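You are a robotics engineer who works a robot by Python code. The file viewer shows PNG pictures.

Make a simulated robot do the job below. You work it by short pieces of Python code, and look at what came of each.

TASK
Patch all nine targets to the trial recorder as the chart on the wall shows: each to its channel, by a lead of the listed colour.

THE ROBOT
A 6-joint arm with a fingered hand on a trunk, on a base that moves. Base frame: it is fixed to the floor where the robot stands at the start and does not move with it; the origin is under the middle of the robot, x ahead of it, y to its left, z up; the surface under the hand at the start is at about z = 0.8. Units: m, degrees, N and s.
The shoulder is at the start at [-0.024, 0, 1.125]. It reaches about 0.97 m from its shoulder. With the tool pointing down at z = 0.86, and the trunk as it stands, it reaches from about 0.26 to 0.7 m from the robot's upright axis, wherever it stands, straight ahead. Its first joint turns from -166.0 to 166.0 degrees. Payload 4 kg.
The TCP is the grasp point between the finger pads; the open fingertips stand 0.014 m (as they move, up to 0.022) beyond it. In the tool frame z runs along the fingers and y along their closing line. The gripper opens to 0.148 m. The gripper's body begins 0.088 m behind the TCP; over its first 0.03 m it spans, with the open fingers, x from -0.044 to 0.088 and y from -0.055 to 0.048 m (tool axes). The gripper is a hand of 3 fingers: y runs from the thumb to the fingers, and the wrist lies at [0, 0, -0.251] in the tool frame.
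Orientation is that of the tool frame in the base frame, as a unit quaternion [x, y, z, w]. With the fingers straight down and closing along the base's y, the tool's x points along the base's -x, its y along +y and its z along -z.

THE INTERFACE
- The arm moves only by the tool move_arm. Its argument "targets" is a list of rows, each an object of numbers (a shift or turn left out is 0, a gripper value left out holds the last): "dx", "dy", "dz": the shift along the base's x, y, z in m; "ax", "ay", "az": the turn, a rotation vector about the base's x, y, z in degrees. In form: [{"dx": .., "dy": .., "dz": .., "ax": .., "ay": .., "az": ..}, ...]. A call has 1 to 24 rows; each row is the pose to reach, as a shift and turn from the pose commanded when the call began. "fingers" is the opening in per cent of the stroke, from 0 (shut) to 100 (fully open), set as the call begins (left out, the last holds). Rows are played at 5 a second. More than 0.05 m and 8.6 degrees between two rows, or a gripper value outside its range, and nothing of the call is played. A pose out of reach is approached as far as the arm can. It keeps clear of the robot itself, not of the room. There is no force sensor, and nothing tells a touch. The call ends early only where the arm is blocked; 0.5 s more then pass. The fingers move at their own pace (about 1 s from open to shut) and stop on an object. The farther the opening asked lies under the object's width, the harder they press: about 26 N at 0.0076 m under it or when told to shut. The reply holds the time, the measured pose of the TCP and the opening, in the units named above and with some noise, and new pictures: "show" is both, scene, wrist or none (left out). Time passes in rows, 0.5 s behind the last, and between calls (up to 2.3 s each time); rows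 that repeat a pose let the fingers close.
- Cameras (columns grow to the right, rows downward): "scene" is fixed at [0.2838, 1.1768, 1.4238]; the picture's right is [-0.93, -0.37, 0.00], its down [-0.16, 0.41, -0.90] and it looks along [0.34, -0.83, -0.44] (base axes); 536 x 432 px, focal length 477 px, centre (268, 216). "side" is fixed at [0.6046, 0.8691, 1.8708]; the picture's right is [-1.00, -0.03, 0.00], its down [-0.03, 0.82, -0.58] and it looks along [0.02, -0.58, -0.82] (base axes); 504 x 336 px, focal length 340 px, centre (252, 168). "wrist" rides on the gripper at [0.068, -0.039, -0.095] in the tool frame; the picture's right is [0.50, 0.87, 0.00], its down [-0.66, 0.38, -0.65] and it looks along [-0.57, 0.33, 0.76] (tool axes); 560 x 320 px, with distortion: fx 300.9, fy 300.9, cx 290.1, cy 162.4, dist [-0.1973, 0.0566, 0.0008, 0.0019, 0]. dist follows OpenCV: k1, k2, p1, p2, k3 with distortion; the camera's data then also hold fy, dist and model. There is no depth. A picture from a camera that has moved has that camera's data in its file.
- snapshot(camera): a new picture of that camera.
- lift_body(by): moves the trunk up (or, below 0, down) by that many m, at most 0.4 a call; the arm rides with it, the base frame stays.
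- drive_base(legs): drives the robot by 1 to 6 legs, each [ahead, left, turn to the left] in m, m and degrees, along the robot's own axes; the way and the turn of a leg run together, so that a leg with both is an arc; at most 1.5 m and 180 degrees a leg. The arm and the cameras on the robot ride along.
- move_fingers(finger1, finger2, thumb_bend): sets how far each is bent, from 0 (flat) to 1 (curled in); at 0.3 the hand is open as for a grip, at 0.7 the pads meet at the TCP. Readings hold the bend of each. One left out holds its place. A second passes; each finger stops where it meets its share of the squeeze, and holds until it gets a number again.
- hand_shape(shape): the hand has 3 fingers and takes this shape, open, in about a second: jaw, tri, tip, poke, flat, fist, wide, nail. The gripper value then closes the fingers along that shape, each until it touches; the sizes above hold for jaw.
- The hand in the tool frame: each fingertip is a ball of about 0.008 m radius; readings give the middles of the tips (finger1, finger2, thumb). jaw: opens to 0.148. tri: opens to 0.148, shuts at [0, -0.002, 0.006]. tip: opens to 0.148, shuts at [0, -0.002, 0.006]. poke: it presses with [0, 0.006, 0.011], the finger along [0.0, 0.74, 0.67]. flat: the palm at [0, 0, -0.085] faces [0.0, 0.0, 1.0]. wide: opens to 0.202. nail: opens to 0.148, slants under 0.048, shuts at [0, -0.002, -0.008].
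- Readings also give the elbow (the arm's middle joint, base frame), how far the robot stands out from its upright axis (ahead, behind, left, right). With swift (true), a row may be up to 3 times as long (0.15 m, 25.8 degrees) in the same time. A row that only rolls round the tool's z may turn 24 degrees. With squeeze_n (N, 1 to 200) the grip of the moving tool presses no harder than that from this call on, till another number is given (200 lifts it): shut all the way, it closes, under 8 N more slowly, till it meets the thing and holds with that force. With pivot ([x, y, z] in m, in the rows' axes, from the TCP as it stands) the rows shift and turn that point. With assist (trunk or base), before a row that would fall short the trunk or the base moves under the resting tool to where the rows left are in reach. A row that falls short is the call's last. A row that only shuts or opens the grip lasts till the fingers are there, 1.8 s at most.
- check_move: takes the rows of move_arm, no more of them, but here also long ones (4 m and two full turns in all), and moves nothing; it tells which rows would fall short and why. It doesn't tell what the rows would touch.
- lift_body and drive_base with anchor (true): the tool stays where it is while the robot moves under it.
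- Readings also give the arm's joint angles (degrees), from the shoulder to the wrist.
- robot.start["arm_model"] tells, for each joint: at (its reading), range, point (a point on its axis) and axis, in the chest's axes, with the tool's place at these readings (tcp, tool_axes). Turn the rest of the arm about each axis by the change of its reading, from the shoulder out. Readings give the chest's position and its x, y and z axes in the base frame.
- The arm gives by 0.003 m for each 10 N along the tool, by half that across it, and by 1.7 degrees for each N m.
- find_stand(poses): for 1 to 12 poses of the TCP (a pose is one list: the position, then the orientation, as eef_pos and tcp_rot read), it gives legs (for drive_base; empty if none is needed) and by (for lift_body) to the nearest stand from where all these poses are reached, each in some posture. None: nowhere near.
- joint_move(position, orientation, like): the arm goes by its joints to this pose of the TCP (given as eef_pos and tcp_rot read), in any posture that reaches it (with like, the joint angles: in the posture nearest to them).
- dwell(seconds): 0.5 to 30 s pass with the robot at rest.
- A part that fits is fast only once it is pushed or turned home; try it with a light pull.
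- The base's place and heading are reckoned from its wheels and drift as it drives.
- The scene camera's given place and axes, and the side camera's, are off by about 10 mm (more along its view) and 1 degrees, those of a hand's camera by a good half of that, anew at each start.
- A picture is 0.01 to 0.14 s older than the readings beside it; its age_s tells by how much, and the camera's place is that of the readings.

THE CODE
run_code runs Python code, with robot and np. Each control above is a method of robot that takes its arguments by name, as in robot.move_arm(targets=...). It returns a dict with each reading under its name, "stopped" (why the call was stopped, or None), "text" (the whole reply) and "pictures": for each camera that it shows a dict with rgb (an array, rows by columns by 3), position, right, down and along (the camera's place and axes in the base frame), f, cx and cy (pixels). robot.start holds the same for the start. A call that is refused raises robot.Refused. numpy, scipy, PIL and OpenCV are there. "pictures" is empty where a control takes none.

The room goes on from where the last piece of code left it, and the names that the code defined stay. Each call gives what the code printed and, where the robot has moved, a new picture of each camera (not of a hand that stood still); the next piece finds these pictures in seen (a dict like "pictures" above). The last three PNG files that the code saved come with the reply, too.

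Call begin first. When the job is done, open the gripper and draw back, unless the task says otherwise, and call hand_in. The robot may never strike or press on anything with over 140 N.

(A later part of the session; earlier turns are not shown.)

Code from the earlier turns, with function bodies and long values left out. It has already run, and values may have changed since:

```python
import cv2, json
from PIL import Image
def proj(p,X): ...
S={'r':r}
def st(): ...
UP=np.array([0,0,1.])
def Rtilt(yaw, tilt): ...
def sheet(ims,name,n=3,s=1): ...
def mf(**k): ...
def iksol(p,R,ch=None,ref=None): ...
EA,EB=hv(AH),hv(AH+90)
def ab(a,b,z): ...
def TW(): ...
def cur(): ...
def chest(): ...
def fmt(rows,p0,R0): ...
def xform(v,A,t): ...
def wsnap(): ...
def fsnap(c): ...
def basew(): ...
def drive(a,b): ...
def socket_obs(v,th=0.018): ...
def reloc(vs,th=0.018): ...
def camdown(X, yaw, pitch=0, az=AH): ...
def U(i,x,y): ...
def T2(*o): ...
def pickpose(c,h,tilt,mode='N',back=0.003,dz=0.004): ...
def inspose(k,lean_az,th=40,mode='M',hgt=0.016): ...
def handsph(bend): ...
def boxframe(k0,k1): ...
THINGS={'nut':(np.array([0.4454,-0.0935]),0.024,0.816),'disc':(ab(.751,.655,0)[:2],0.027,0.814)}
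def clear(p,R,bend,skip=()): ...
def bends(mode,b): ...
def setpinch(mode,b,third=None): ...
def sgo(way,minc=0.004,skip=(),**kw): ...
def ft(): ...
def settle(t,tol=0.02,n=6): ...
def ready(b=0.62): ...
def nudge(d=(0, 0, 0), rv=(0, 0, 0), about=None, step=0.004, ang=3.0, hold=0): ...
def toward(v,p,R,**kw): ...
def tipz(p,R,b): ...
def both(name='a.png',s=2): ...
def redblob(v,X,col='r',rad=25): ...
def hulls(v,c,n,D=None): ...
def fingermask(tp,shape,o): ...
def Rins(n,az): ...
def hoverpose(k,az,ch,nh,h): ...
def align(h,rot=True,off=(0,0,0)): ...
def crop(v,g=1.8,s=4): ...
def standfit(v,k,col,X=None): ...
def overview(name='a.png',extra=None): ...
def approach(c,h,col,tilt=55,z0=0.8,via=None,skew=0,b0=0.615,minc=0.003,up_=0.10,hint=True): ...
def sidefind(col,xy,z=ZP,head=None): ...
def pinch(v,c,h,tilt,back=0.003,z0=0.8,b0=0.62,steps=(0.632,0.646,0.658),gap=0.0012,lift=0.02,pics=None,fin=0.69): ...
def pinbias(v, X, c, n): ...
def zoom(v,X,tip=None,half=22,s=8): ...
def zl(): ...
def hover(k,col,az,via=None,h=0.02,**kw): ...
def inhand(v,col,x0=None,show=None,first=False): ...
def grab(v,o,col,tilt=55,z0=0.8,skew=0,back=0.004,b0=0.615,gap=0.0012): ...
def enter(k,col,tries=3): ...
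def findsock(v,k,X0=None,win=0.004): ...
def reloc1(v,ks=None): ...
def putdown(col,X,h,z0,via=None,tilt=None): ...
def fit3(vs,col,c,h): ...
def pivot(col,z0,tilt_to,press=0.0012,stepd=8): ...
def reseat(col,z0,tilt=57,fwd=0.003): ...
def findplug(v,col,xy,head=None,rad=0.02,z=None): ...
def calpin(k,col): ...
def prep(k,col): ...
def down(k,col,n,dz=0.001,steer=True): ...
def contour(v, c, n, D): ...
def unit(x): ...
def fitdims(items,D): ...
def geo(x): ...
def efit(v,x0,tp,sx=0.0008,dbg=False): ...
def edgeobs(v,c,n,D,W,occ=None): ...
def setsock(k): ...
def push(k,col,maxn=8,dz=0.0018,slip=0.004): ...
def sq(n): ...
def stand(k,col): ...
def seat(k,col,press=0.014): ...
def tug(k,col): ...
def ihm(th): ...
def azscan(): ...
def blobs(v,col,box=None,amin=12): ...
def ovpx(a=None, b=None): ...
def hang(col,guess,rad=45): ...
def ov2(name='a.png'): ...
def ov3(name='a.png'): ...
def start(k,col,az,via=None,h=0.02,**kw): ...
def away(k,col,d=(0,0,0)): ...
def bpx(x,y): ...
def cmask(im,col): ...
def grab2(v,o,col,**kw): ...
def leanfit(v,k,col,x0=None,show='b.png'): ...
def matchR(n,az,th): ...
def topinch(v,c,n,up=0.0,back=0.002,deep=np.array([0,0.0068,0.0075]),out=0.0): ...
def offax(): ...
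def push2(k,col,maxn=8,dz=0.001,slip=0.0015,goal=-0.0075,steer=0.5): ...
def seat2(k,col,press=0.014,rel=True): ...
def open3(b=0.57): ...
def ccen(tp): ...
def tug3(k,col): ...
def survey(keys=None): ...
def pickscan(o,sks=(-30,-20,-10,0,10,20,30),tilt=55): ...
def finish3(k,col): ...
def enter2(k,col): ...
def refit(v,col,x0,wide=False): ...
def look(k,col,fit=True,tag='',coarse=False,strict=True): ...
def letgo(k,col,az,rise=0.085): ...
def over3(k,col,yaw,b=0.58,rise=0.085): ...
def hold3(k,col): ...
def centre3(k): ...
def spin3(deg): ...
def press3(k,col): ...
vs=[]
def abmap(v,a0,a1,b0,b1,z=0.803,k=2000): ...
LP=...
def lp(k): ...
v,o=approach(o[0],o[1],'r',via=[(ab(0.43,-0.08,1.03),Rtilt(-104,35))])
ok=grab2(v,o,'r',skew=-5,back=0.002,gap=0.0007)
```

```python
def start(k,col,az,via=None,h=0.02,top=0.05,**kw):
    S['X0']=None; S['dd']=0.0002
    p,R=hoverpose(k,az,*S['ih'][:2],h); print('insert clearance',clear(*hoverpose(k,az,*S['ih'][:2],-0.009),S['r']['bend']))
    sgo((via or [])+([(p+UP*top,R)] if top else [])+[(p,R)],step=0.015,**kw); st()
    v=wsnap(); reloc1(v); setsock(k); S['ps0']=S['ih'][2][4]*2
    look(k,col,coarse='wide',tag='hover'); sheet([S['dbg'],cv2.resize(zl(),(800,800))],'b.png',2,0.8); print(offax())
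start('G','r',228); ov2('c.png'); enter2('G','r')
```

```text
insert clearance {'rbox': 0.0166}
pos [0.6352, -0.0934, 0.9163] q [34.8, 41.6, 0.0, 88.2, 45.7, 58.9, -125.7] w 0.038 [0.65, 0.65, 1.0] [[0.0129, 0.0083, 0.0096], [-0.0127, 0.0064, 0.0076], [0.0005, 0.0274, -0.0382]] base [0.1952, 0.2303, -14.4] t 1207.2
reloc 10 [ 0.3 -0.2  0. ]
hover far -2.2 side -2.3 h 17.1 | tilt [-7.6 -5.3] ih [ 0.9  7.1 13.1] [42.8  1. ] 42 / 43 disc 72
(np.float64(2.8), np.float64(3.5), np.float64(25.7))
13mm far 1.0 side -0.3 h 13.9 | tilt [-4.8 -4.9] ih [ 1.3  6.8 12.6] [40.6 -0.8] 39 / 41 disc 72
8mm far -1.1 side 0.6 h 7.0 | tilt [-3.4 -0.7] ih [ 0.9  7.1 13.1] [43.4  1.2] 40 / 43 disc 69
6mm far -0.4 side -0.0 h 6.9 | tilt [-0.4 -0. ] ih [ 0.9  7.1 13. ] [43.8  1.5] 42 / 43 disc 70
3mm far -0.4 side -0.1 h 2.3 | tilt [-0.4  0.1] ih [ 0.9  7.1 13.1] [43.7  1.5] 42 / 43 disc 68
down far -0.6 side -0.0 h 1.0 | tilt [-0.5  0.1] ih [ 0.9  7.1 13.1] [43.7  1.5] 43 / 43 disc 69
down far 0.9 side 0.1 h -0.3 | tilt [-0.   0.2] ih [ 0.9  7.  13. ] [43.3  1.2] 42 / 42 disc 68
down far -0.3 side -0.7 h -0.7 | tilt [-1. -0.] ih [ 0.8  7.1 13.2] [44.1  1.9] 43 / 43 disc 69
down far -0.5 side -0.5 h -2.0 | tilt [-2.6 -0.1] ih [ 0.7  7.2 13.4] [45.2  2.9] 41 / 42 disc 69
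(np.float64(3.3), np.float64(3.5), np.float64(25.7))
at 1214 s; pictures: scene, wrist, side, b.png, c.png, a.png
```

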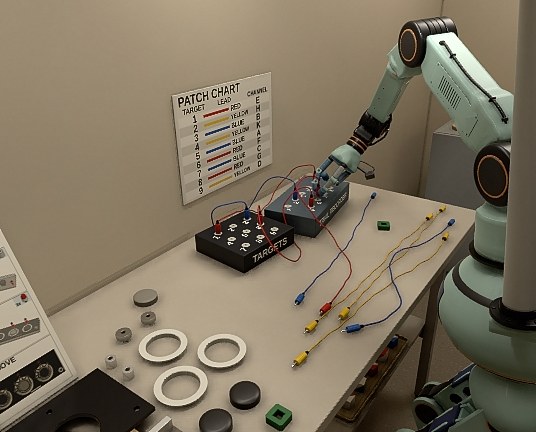

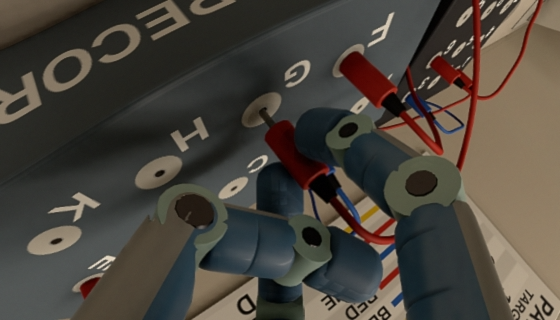

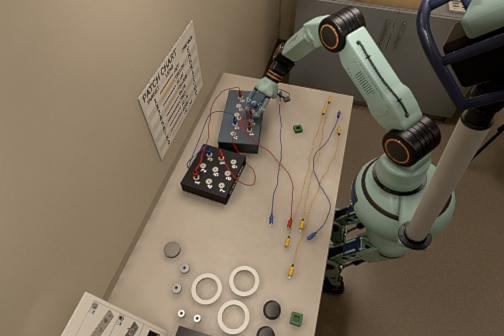

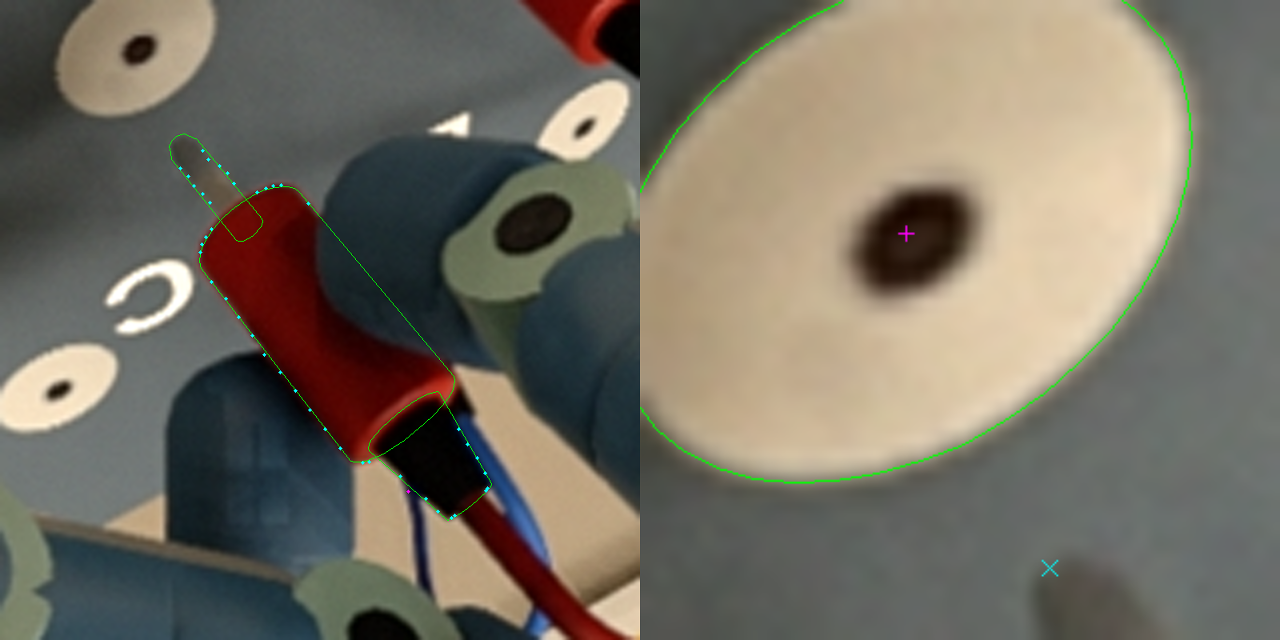

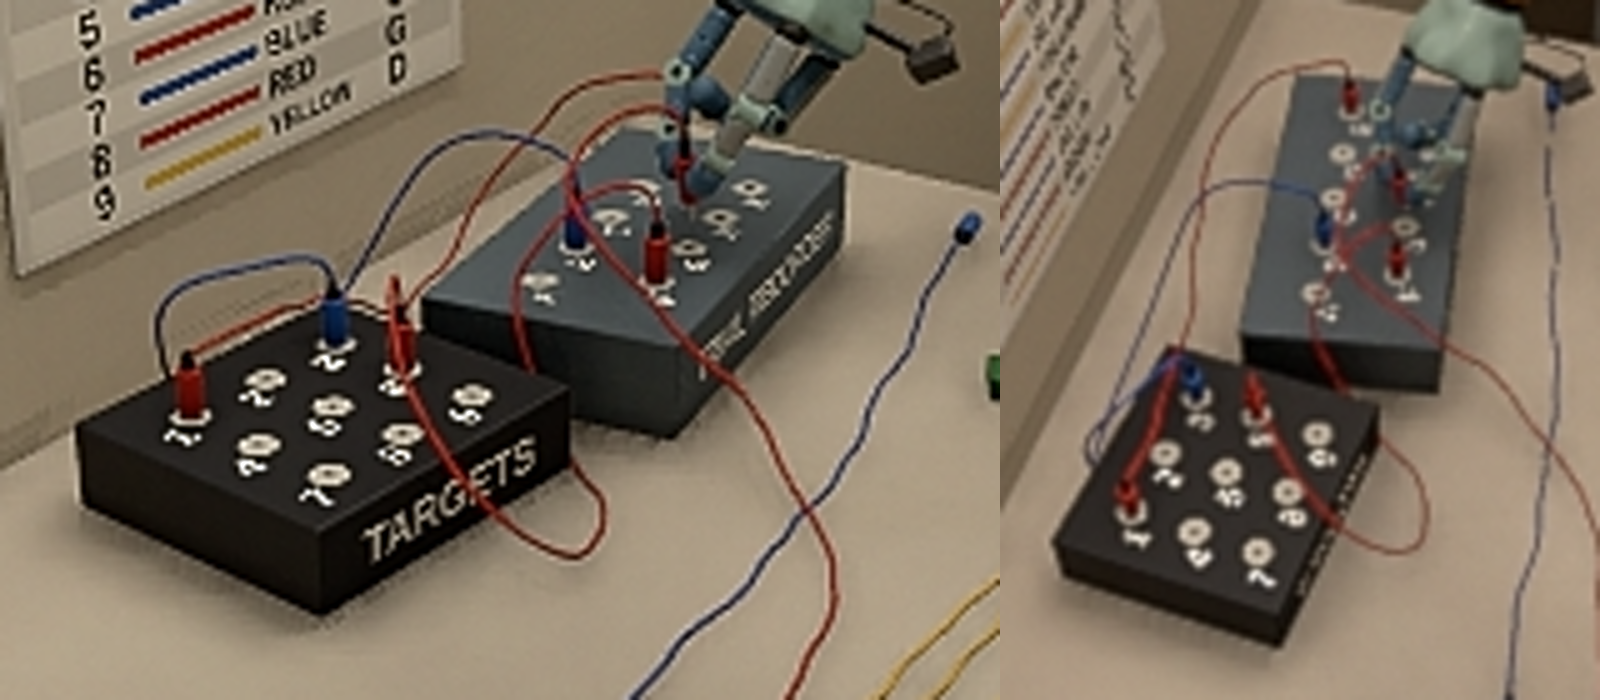

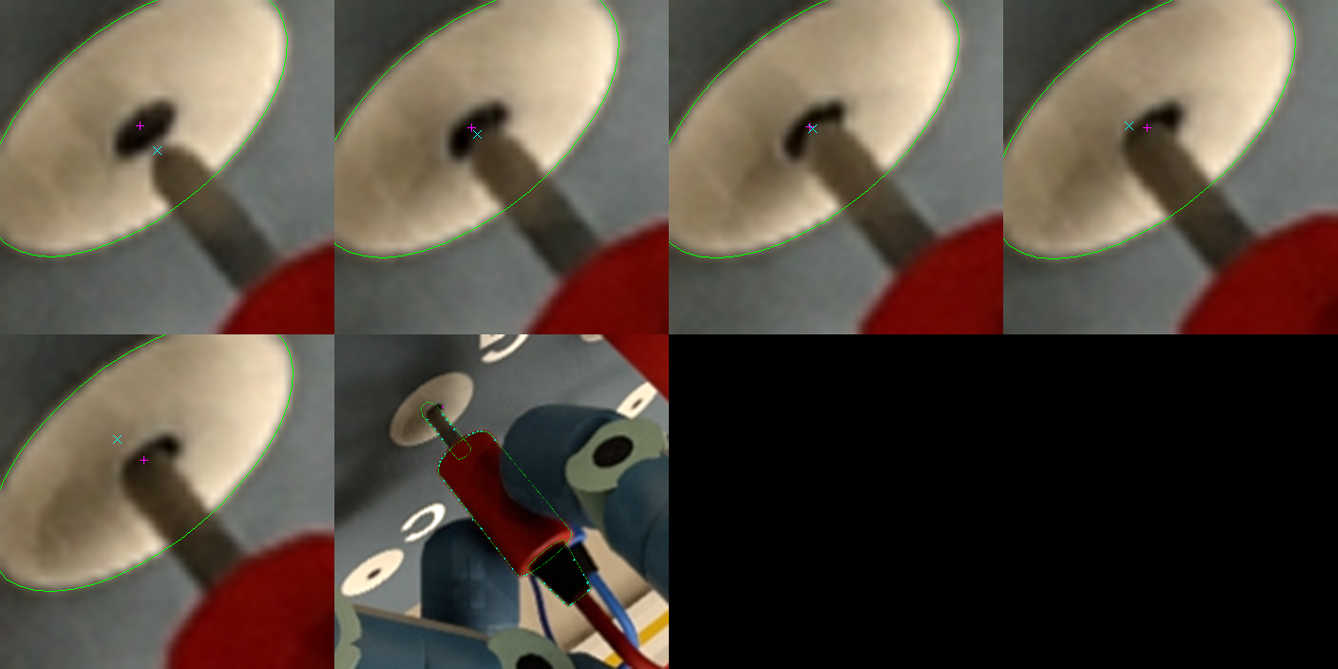

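```python
def pushgo(k,col,az):
    ims=push2(k,col,goal=-0.006,slip=0.001); sheet(ims+[cv2.resize(S['dbg'],(352,352))],'d.png',4,0.9)
    if S['L']['h']<-0.0052 and np.abs(S['L']['n'][:2]).max()<0.1: letgo(k,col,az); return True
    print('not let go'); return False
pushgo('G','r',228)
```

```text
push far 0.0 side 0.0 h -2.5 | tilt [-0.1 -0.4] ih [ 0.9  7.2 13. ] [43.8  0.9] 43 / 43 disc 68
    hand down 0.1 of 1.0; off/along/sep 2.9 3.3 25.7
push far 0.6 side 0.0 h -2.8 | tilt [1.1 0.5] ih [ 1.1  7.3 12.7] [42.2  0.6] 39 / 41 disc 68
    hand down 1.1 of 2.0; off/along/sep 2.7 3.1 25.7
push far 0.9 side 0.1 h -3.4 | tilt [0.4 0.1] ih [ 1.   7.5 12.6] [43.1  0.9] 43 / 43 disc 68
    hand down 1.6 of 3.0; off/along/sep 2.9 2.8 25.7
push far 0.5 side 0.1 h -3.8 | tilt [1.6 0.5] ih [ 1.1  7.9 12.5] [42.   0.4] 41 / 41 disc 68
    hand down 3.1 of 4.0; off/along/sep 3.0 2.8 26.3
push far 0.4 side 0.1 h -4.5 | tilt [1.  0.2] ih [ 1.1  8.4 12.5] [42.7  0.6] 44 / 44 disc 67
    hand down 3.4 of 5.0; off/along/sep 2.2 2.8 26.0
push far -0.0 side 0.1 h -4.5 | tilt [ 0.2 -0.1] ih [ 1.3  8.7 12. ] [43.4  1. ] 43 / 44 disc 68
    hand down 4.8 of 6.0; off/along/sep 2.2 2.3 26.0
not let go
at 1218 s; pictures: scene, wrist, side, d.png
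```

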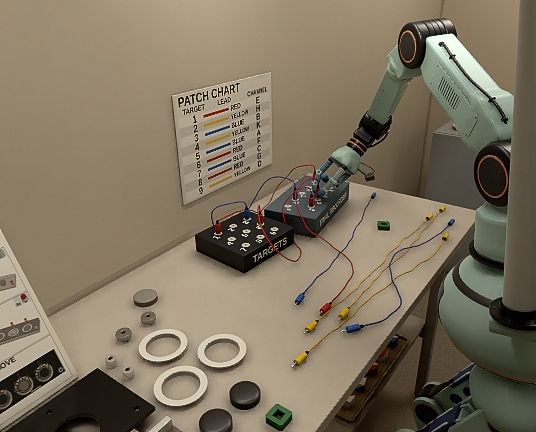

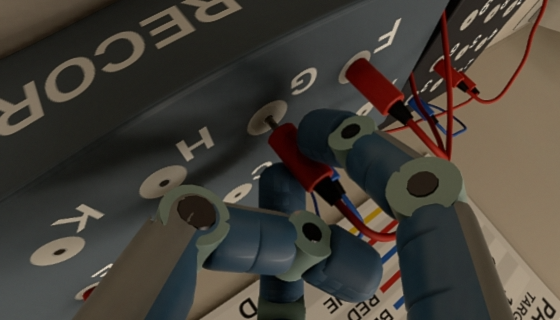

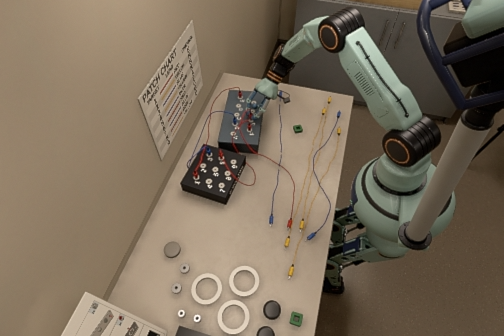

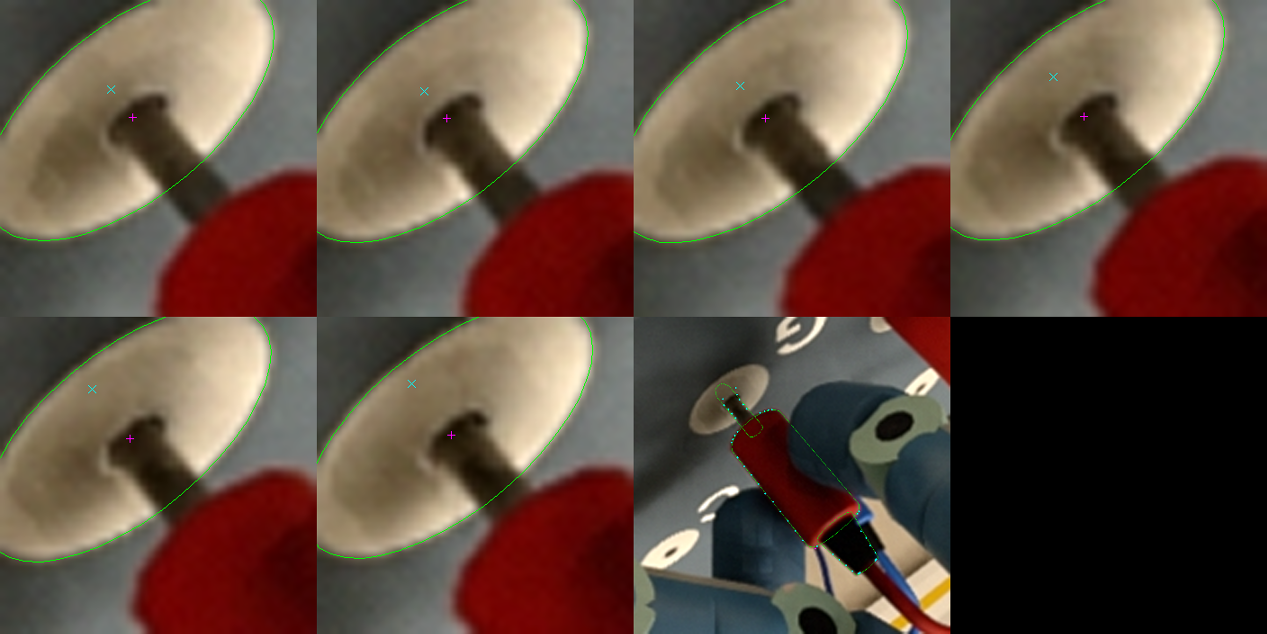

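```python
def pushgo(k,col,az,slip=0.0022,need=-0.005):
    ims=push2(k,col,goal=-0.006,slip=slip); sheet(ims+[cv2.resize(S['dbg'],(352,352))],'d.png',4,0.9)
    if S['L']['h']<need and np.abs(S['L']['n'][:2]).max()<0.1: letgo(k,col,az); return True
    print('not let go'); return False
pushgo('G','r',228)
```

```text
push far 1.3 side 0.1 h -5.0 | tilt [1.1 0.1] ih [ 1.2  9.5 11.7] [42.7  0.4] 41 / 42 disc 68
    hand down 0.7 of 1.0; off/along/sep 2.5 1.5 26.0
push far 1.3 side 0.1 h -5.4 | tilt [-0.7 -0.5] ih [ 1.2 10.4 11.3] [44.3  1.4] 40 / 40 disc 66
    hand down 1.9 of 2.0; off/along/sep 2.8 0.6 26.0
push far 0.5 side 0.1 h -5.7 | tilt [3.7 0.4] ih [ 1.8  9.9 10.5] [40.7 -1.3] 37 / 39 disc 59
    hand down 2.3 of 3.0; off/along/sep 1.9 0.4 26.0
push far 1.5 side 0.0 h -7.0 | tilt [2.6 0.1] ih [ 1.7 10.  10.5] [41.7 -0.7] 38 / 40 disc 58
    hand down 3.4 of 4.0; off/along/sep 2.0 0.3 26.0
lean 4.2 toward az 40 depth 7.1
at 1227 s; pictures: scene, wrist, side, a.png, b.png, c.png
```

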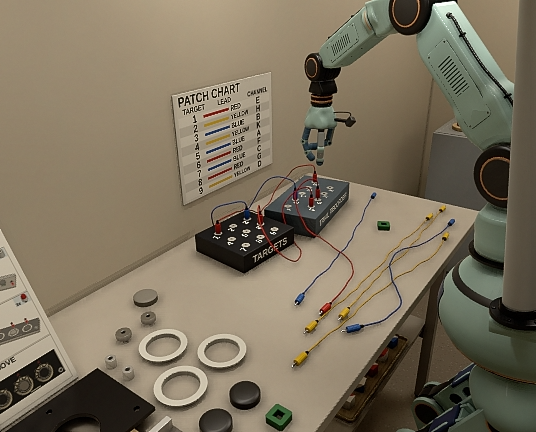

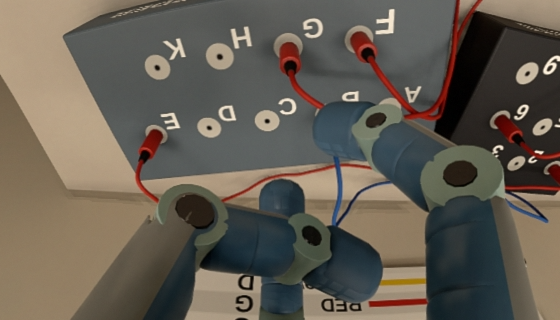

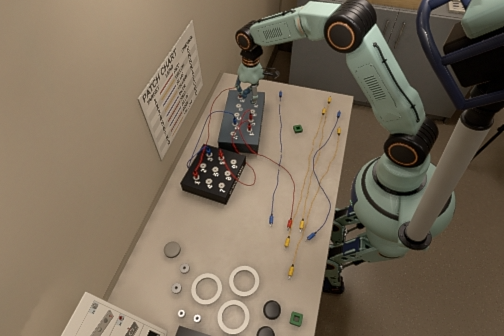

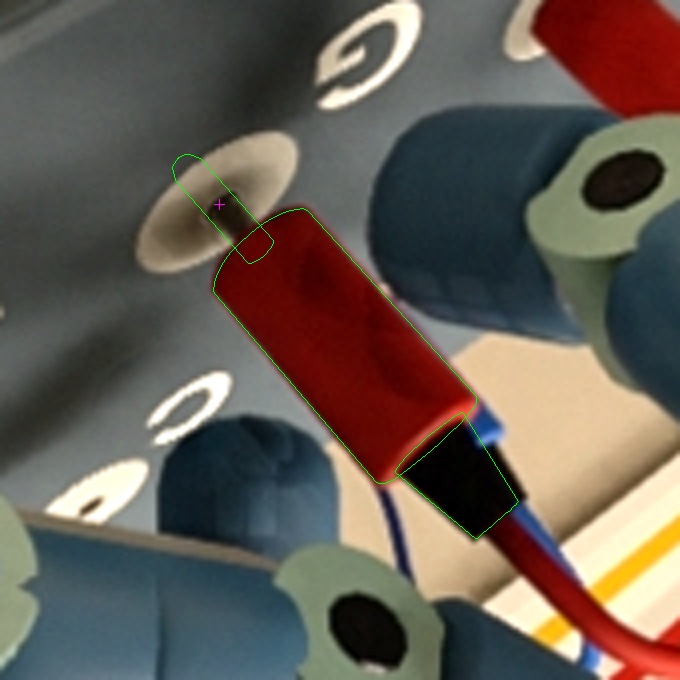

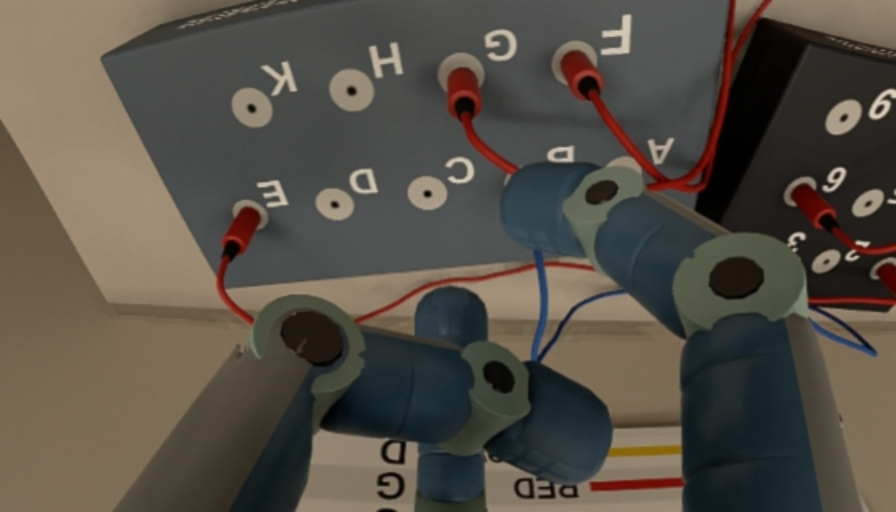

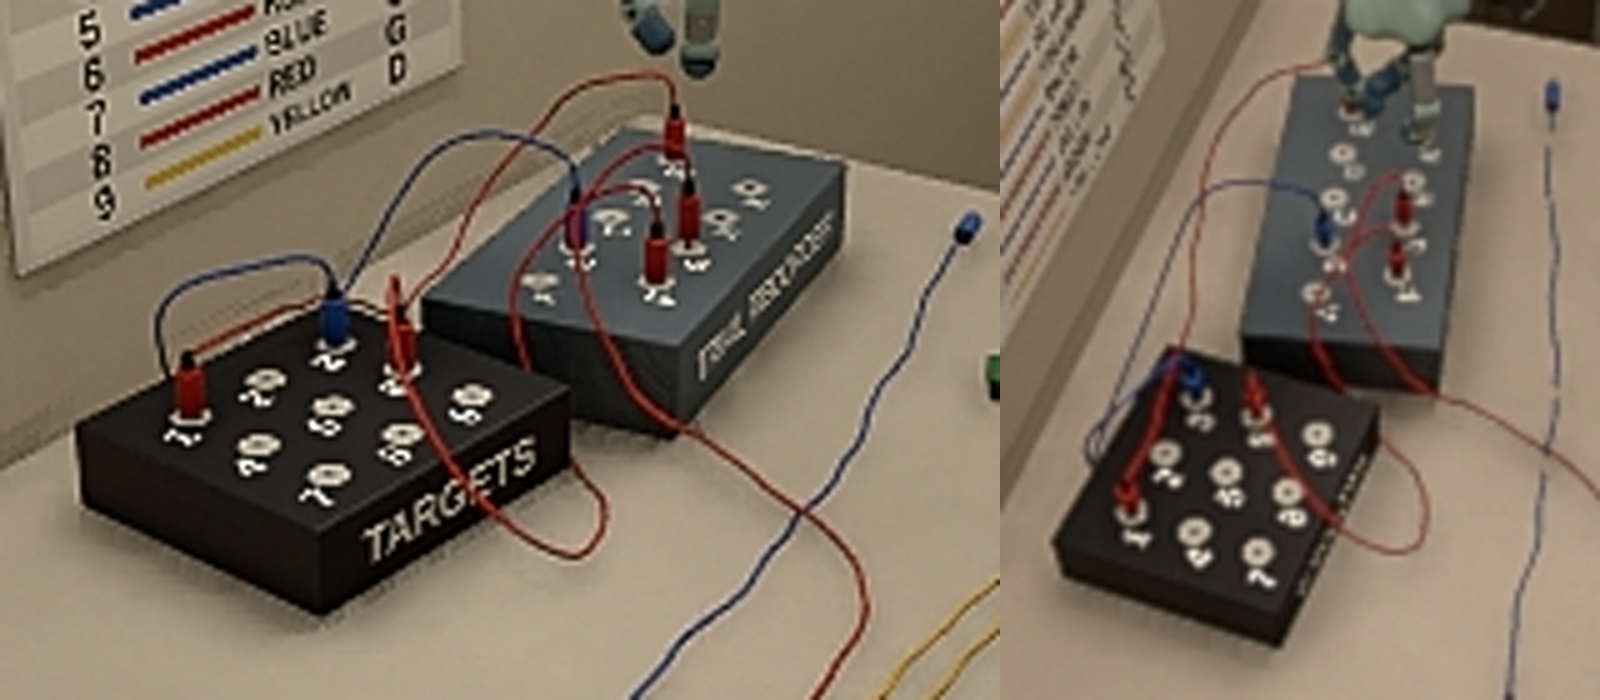

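```python
def home(k,col,yaw):
    over3(k,col,yaw); v,c,n,x,X=S['lf']
    if -n[2]<np.cos(np.radians(20)) or not 2<x[2]<11: print('check'); return
    hold3(k,col); finish3(k,col)
home('G','r',235)
```

```text
{'B': 0.0174, 'F': 0.013}
off by [ 0.0024 -0.0005  0.0022] 0.3
reloc 5 [ 0.2 -0.5  0. ]
lean 5.5 toward az 20 depth 8.2
[0.67, 0.69, 0.7] [[0.01, 0.0059, 0.0074], [-0.0084, 0.0056, 0.0065], [-0.0002, -0.0083, 0.0071]]
hold at [ 3.1  2.8 41.4]
moved [1.9, 2.4, 7.6, 7.3, 7.2] tips end at 34.2
[0.68, 0.69, 0.69] [[0.0095, 0.0048, 0.0067], [-0.0084, 0.0026, 0.0066], [0.0003, -0.0087, 0.0066]]
gap 0.00075
[0.66, 0.66, 0.65] [[0.0138, 0.0082, 0.0058], [-0.0136, 0.0085, 0.0062], [0.0004, -0.0161, 0.0061]]
[0.66, 0.67, 0.66] [[0.0121, 0.0069, 0.0053], [-0.0121, 0.0079, 0.0057], [-0.0002, -0.015, 0.0058]]
gap after pull 0.00075
placed {'1': 'r', 'E': 'r', 'B': 'b', '3': 'b', 'F': 'r', '6': 'r', 'G': 'r'}
at 1264 s; pictures: scene, wrist, side, b.png, a.png, c.png
```

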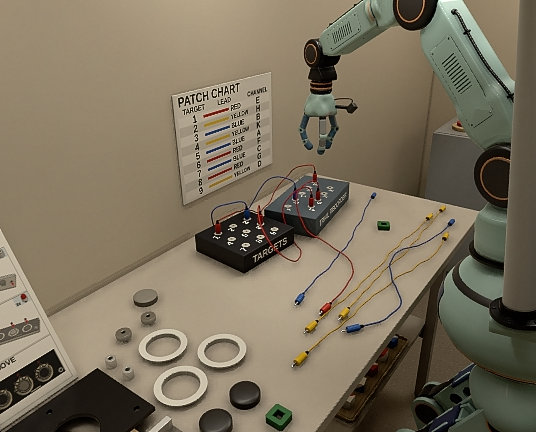

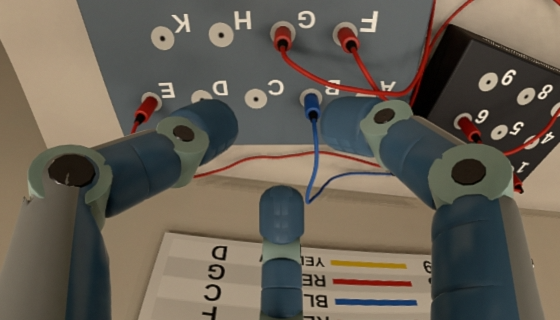

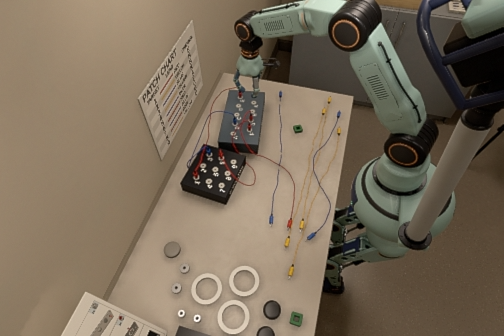

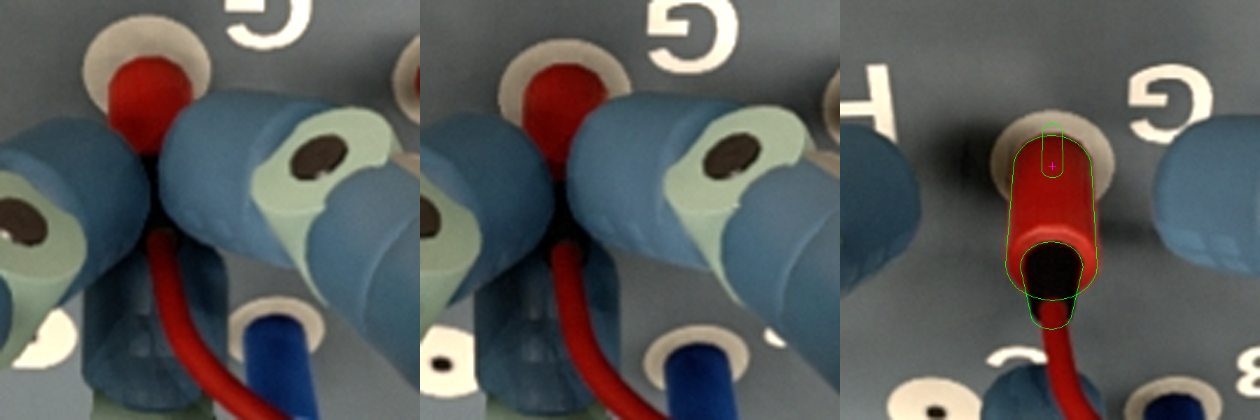

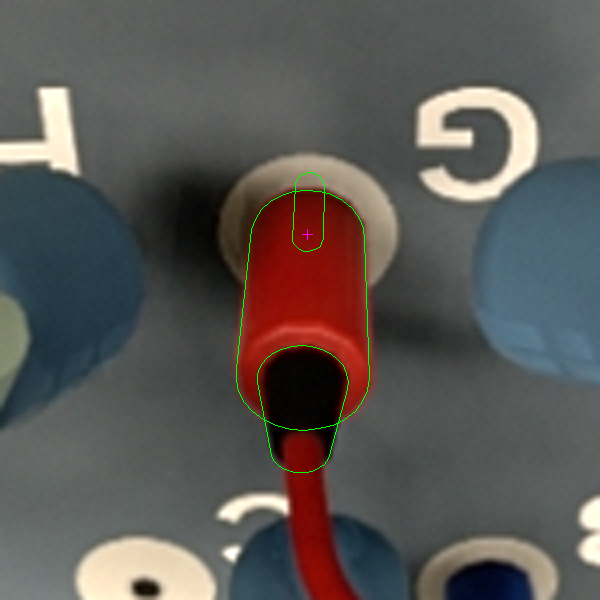

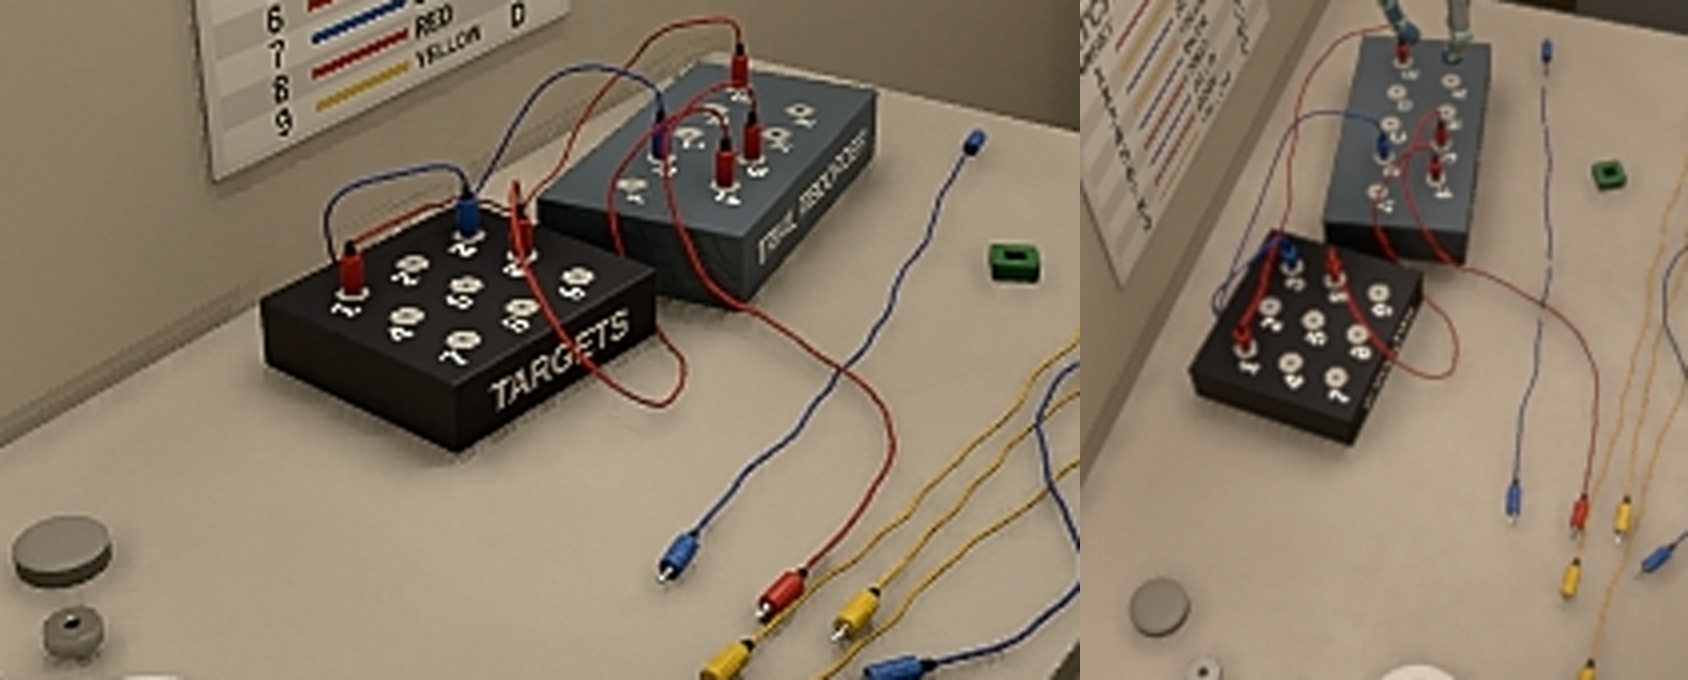

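```python
ready(0.615); o=(ab(0.392,0.463,0.806),72.)
def standscan(p,R,bs=(-0.1,0.0,0.08,0.16,0.27,0.38,0.5),as_=(0.13,0.05)):
    (a0,b0),h=basew(); ch=chest()
    for a in as_:
        out=[]
        for b in bs:
            d=ab(a-a0,b-b0,0); q,g=iksol(p-d,R); out.append('b%.2f %s%s'%(b,q.round(0).astype(int)[:5],'' if g else 'X'))
        print('a',a,' '.join(out))
standscan(*pickpose(o[0],o[1],55))
```

```text
a 0.13 b-0.10 [-51  53 110 141  42] b0.00 [-41  49 124 136  51] b0.08 [-31  48 132 130  56] b0.16 [-18  48 138 120  58] b0.27 [  3  48 140 101  57] b0.38 [ 23  48 136  78  55] b0.50 [ 40  49 125  56  59]
a 0.05 b-0.10 [-44  55  99 124  38] b0.00 [-35  51 112 122  45] b0.08 [-26  49 120 117  50] b0.16 [-15  48 125 108  53] b0.27 [  2  47 127  93  55] b0.38 [ 18  48 123  75  58] b0.50 [ 33  51 113  57  64]
at 1268 s; pictures: scene, wrist, side
```

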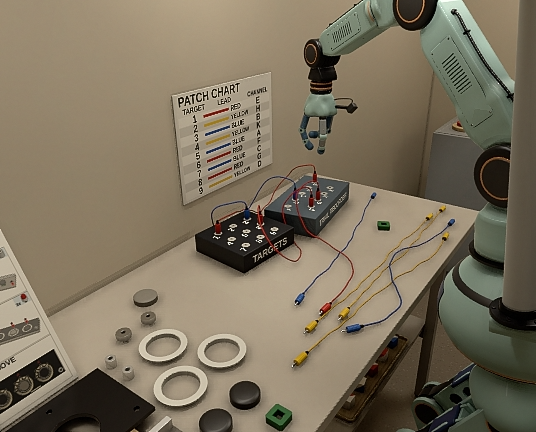

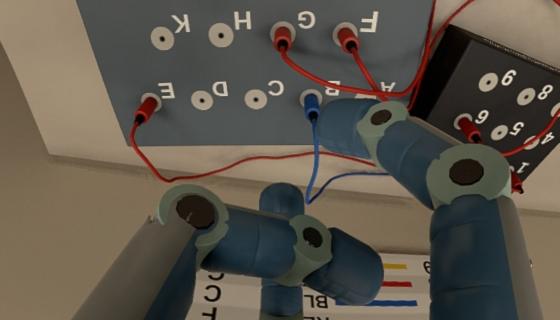

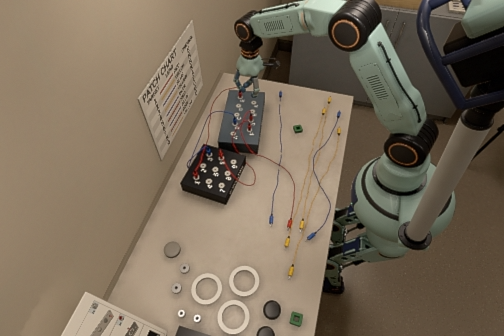

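```python
sgo([(ab(0.58,0.20,1.08),Rtilt(150,0))],step=0.04,ang=8); drive(0.13,0.45)
sgo([(ab(0.58,0.42,1.02),Rtilt(120,0))],step=0.04,ang=8); v=wsnap(); reloc([v]); reloc1(wsnap())
v,o=approach(o[0],o[1],'r',via=[(ab(0.46,0.47,0.98),Rtilt(75,40))],up_=0.05)
```

```text
drive [[-0.0005677263380342351, 0.17601595496918648, 0]] None (array([0.1296, 0.4413]), np.float64(-14.834993152327861))
reloc [4] [0.0014 0.0012 0.    ] 0.29 rms 0.11 (array([0.1294, 0.4404]), np.float64(-14.542448612459655))
reloc 5 [ 0.2 -0.2  0. ]
pos [0.4948, 0.3434, 0.832] q [33.4, 46.1, 0.0, 131.4, 64.0, 57.0, -6.5] w 0.0361 [0.61, 0.62, 1.0] [[0.0201, 0.0113, 0.0054], [-0.0214, 0.0118, 0.006], [-0.0004, 0.0274, -0.0378]] base [0.2359, 0.3929, -14.8] t 1278.6
plug (array([0.4983, 0.3531, 0.806 ]), np.float64(74.9332452680452)) {'table': -0.0021}
at 1279 s; pictures: scene, wrist, side, b.png
```

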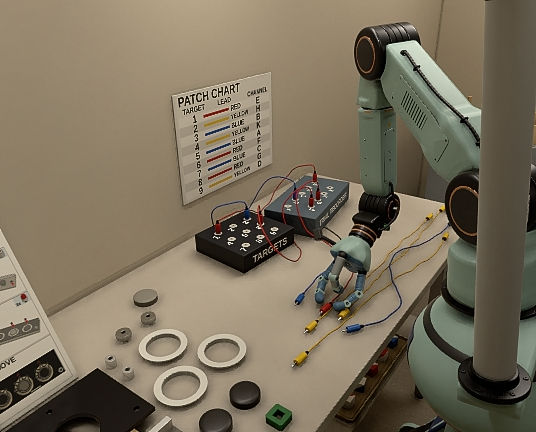

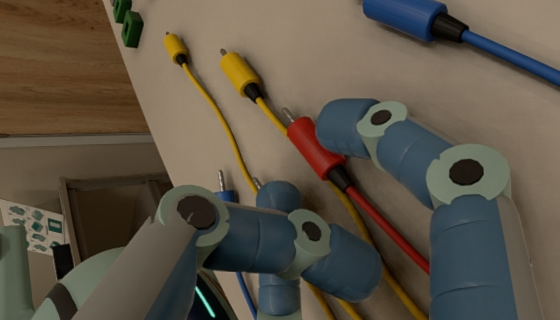

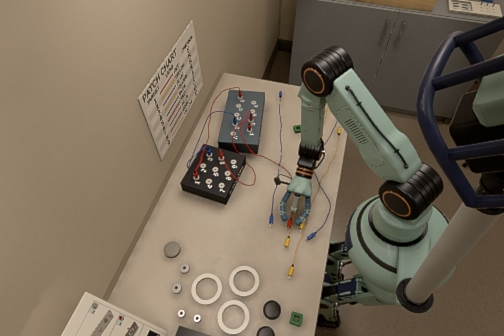

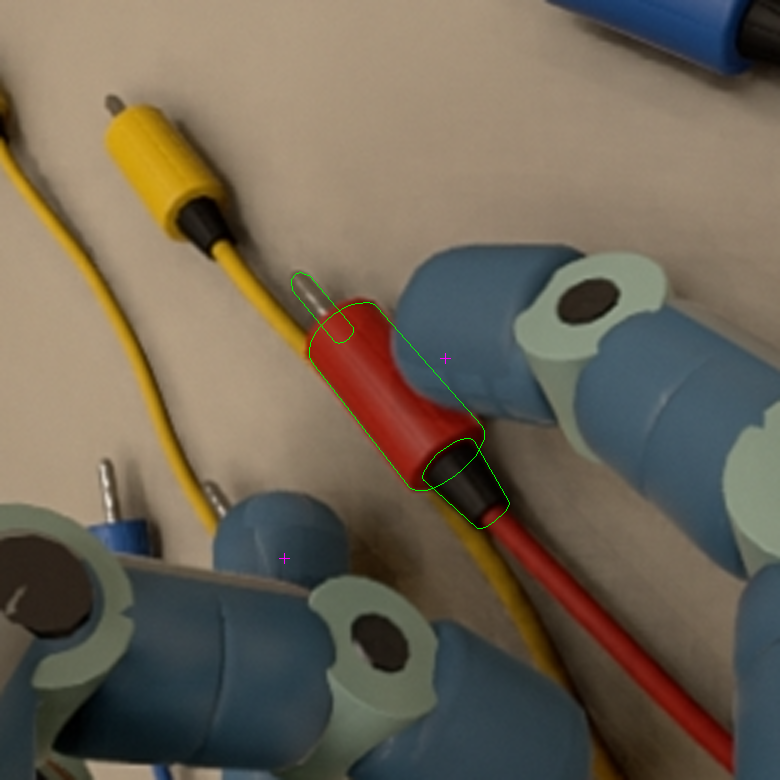

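```python
mf(finger1=0.628,finger2=0.628); v=wsnap(); o=findplug(v,'r',o[0],o[1]); o=(o[0]+EA*0.0015,o[1])
ok=grab2(v,o,'r',skew=7,back=0.001,gap=0.001,b0=0.628); print(offax())
for az in (75,90,105,120,135):
    p,R=hoverpose('8',az,*S['ih'][:2],0); print(az,iksol(p,R),clear(*hoverpose('8',az,*S['ih'][:2],-0.009),S['r']['bend']))
```

```text
[[ 19.5  11.3   6.1 -20.1  12.2   5.7]
 [ 19.5  10.1   5.8 -17.9  10.8   6. ]
 [ 16.9   8.6   6.  -17.7   9.2   5.5]
 [ 15.3   7.6   5.6 -15.    7.5   6.3]
 [ 12.    5.6   7.7 -12.5   7.2   9.5]
 [ 12.    5.6   7.7 -12.5   7.2   9.5]]
in hand [-0.0004  0.0079  0.0124] [35.7  5. ] tips along -0.0022 off axis 0.0035 sep 0.0246
True [0.0005 0.0073 0.0117] [34.7207  4.4628] {'sd': np.float64(0.0003771254716610985), 'n': 43, 'tot': 43}
(np.float64(2.5), np.float64(2.0), np.float64(24.6))
75 (array([ -6.3137,  41.6827,  92.2647, -46.1983,  53.6171, 122.3063]), True) {'tbox': 0.015}
90 (array([ -6.2157,  37.5109, 101.8243, -57.2089,  43.521 , 120.3916]), True) {'tbox': 0.015}
105 (array([ -4.8289,  33.9211, 110.2709, -71.9094,  33.8838, 121.2392]), True) {'tbox': 0.015}
120 (array([ -1.9604,  31.0857, 117.1683, -92.6849,  25.2532, 126.8408]), True) {'tbox': 0.015}
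135 (array([   2.382 ,   29.1824,  122.021 , -123.351 ,   18.5761,  140.8554]), True) {'tbox': 0.015}
at 1289 s; pictures: scene, wrist, side, a.png, b.png
```

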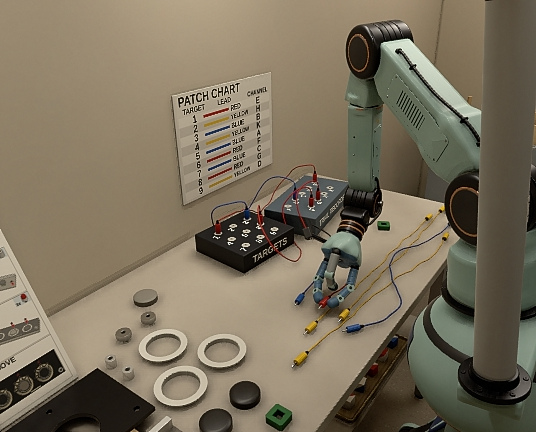

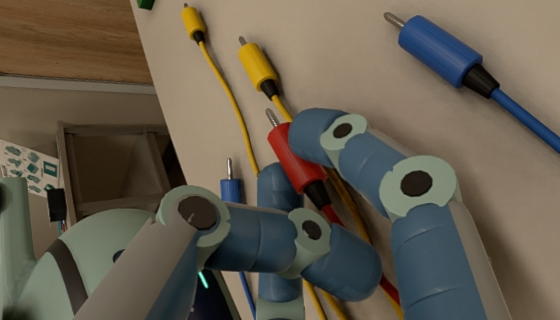

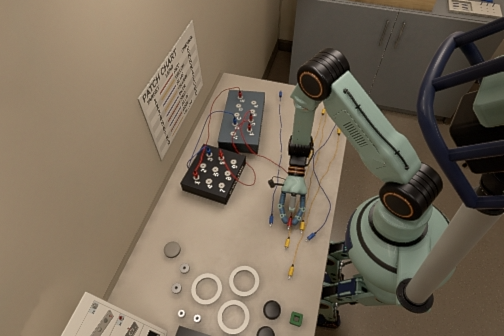

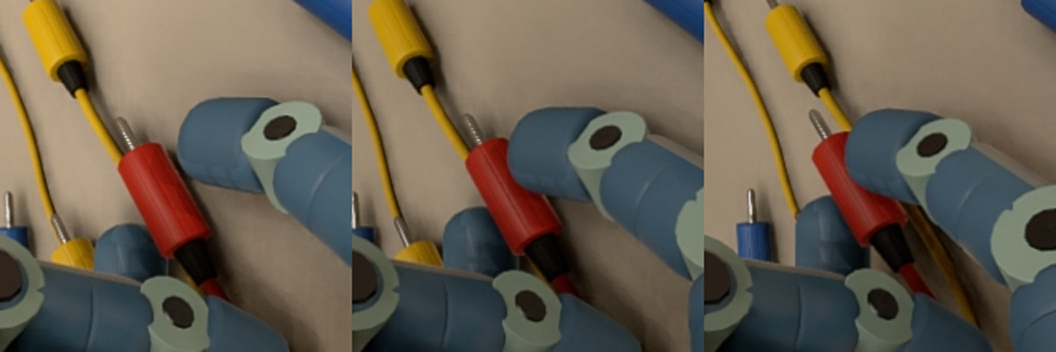

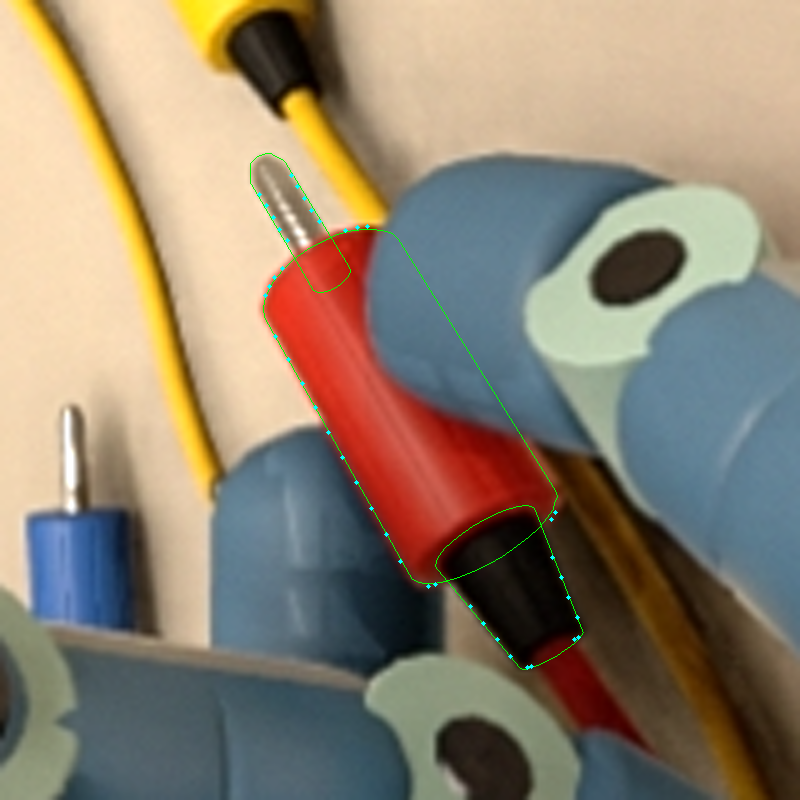

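```python
R=Rins(S['ih'][1],100); p8,_=hoverpose('8',100,*S['ih'][:2],0.014)
sgo([(ab(0.43,0.47,0.90),None),(ab(0.56,0.44,1.02),R),(p8+EB*0.06+UP*0.06,R),(p8+EB*0.055,R)],step=0.02); ov2('a.png'); v1=wsnap()
sgo([(p8+EB*0.025,R)],step=0.008); v2=wsnap(); sgo([(p8,R)],step=0.006); v3=wsnap(); sheet([v1['rgb'],v2['rgb'],v3['rgb']],'b.png',3,1.0); ov2('c.png')
```

```text
at 1299 s; pictures: scene, wrist, side, a.png, b.png, c.png
```

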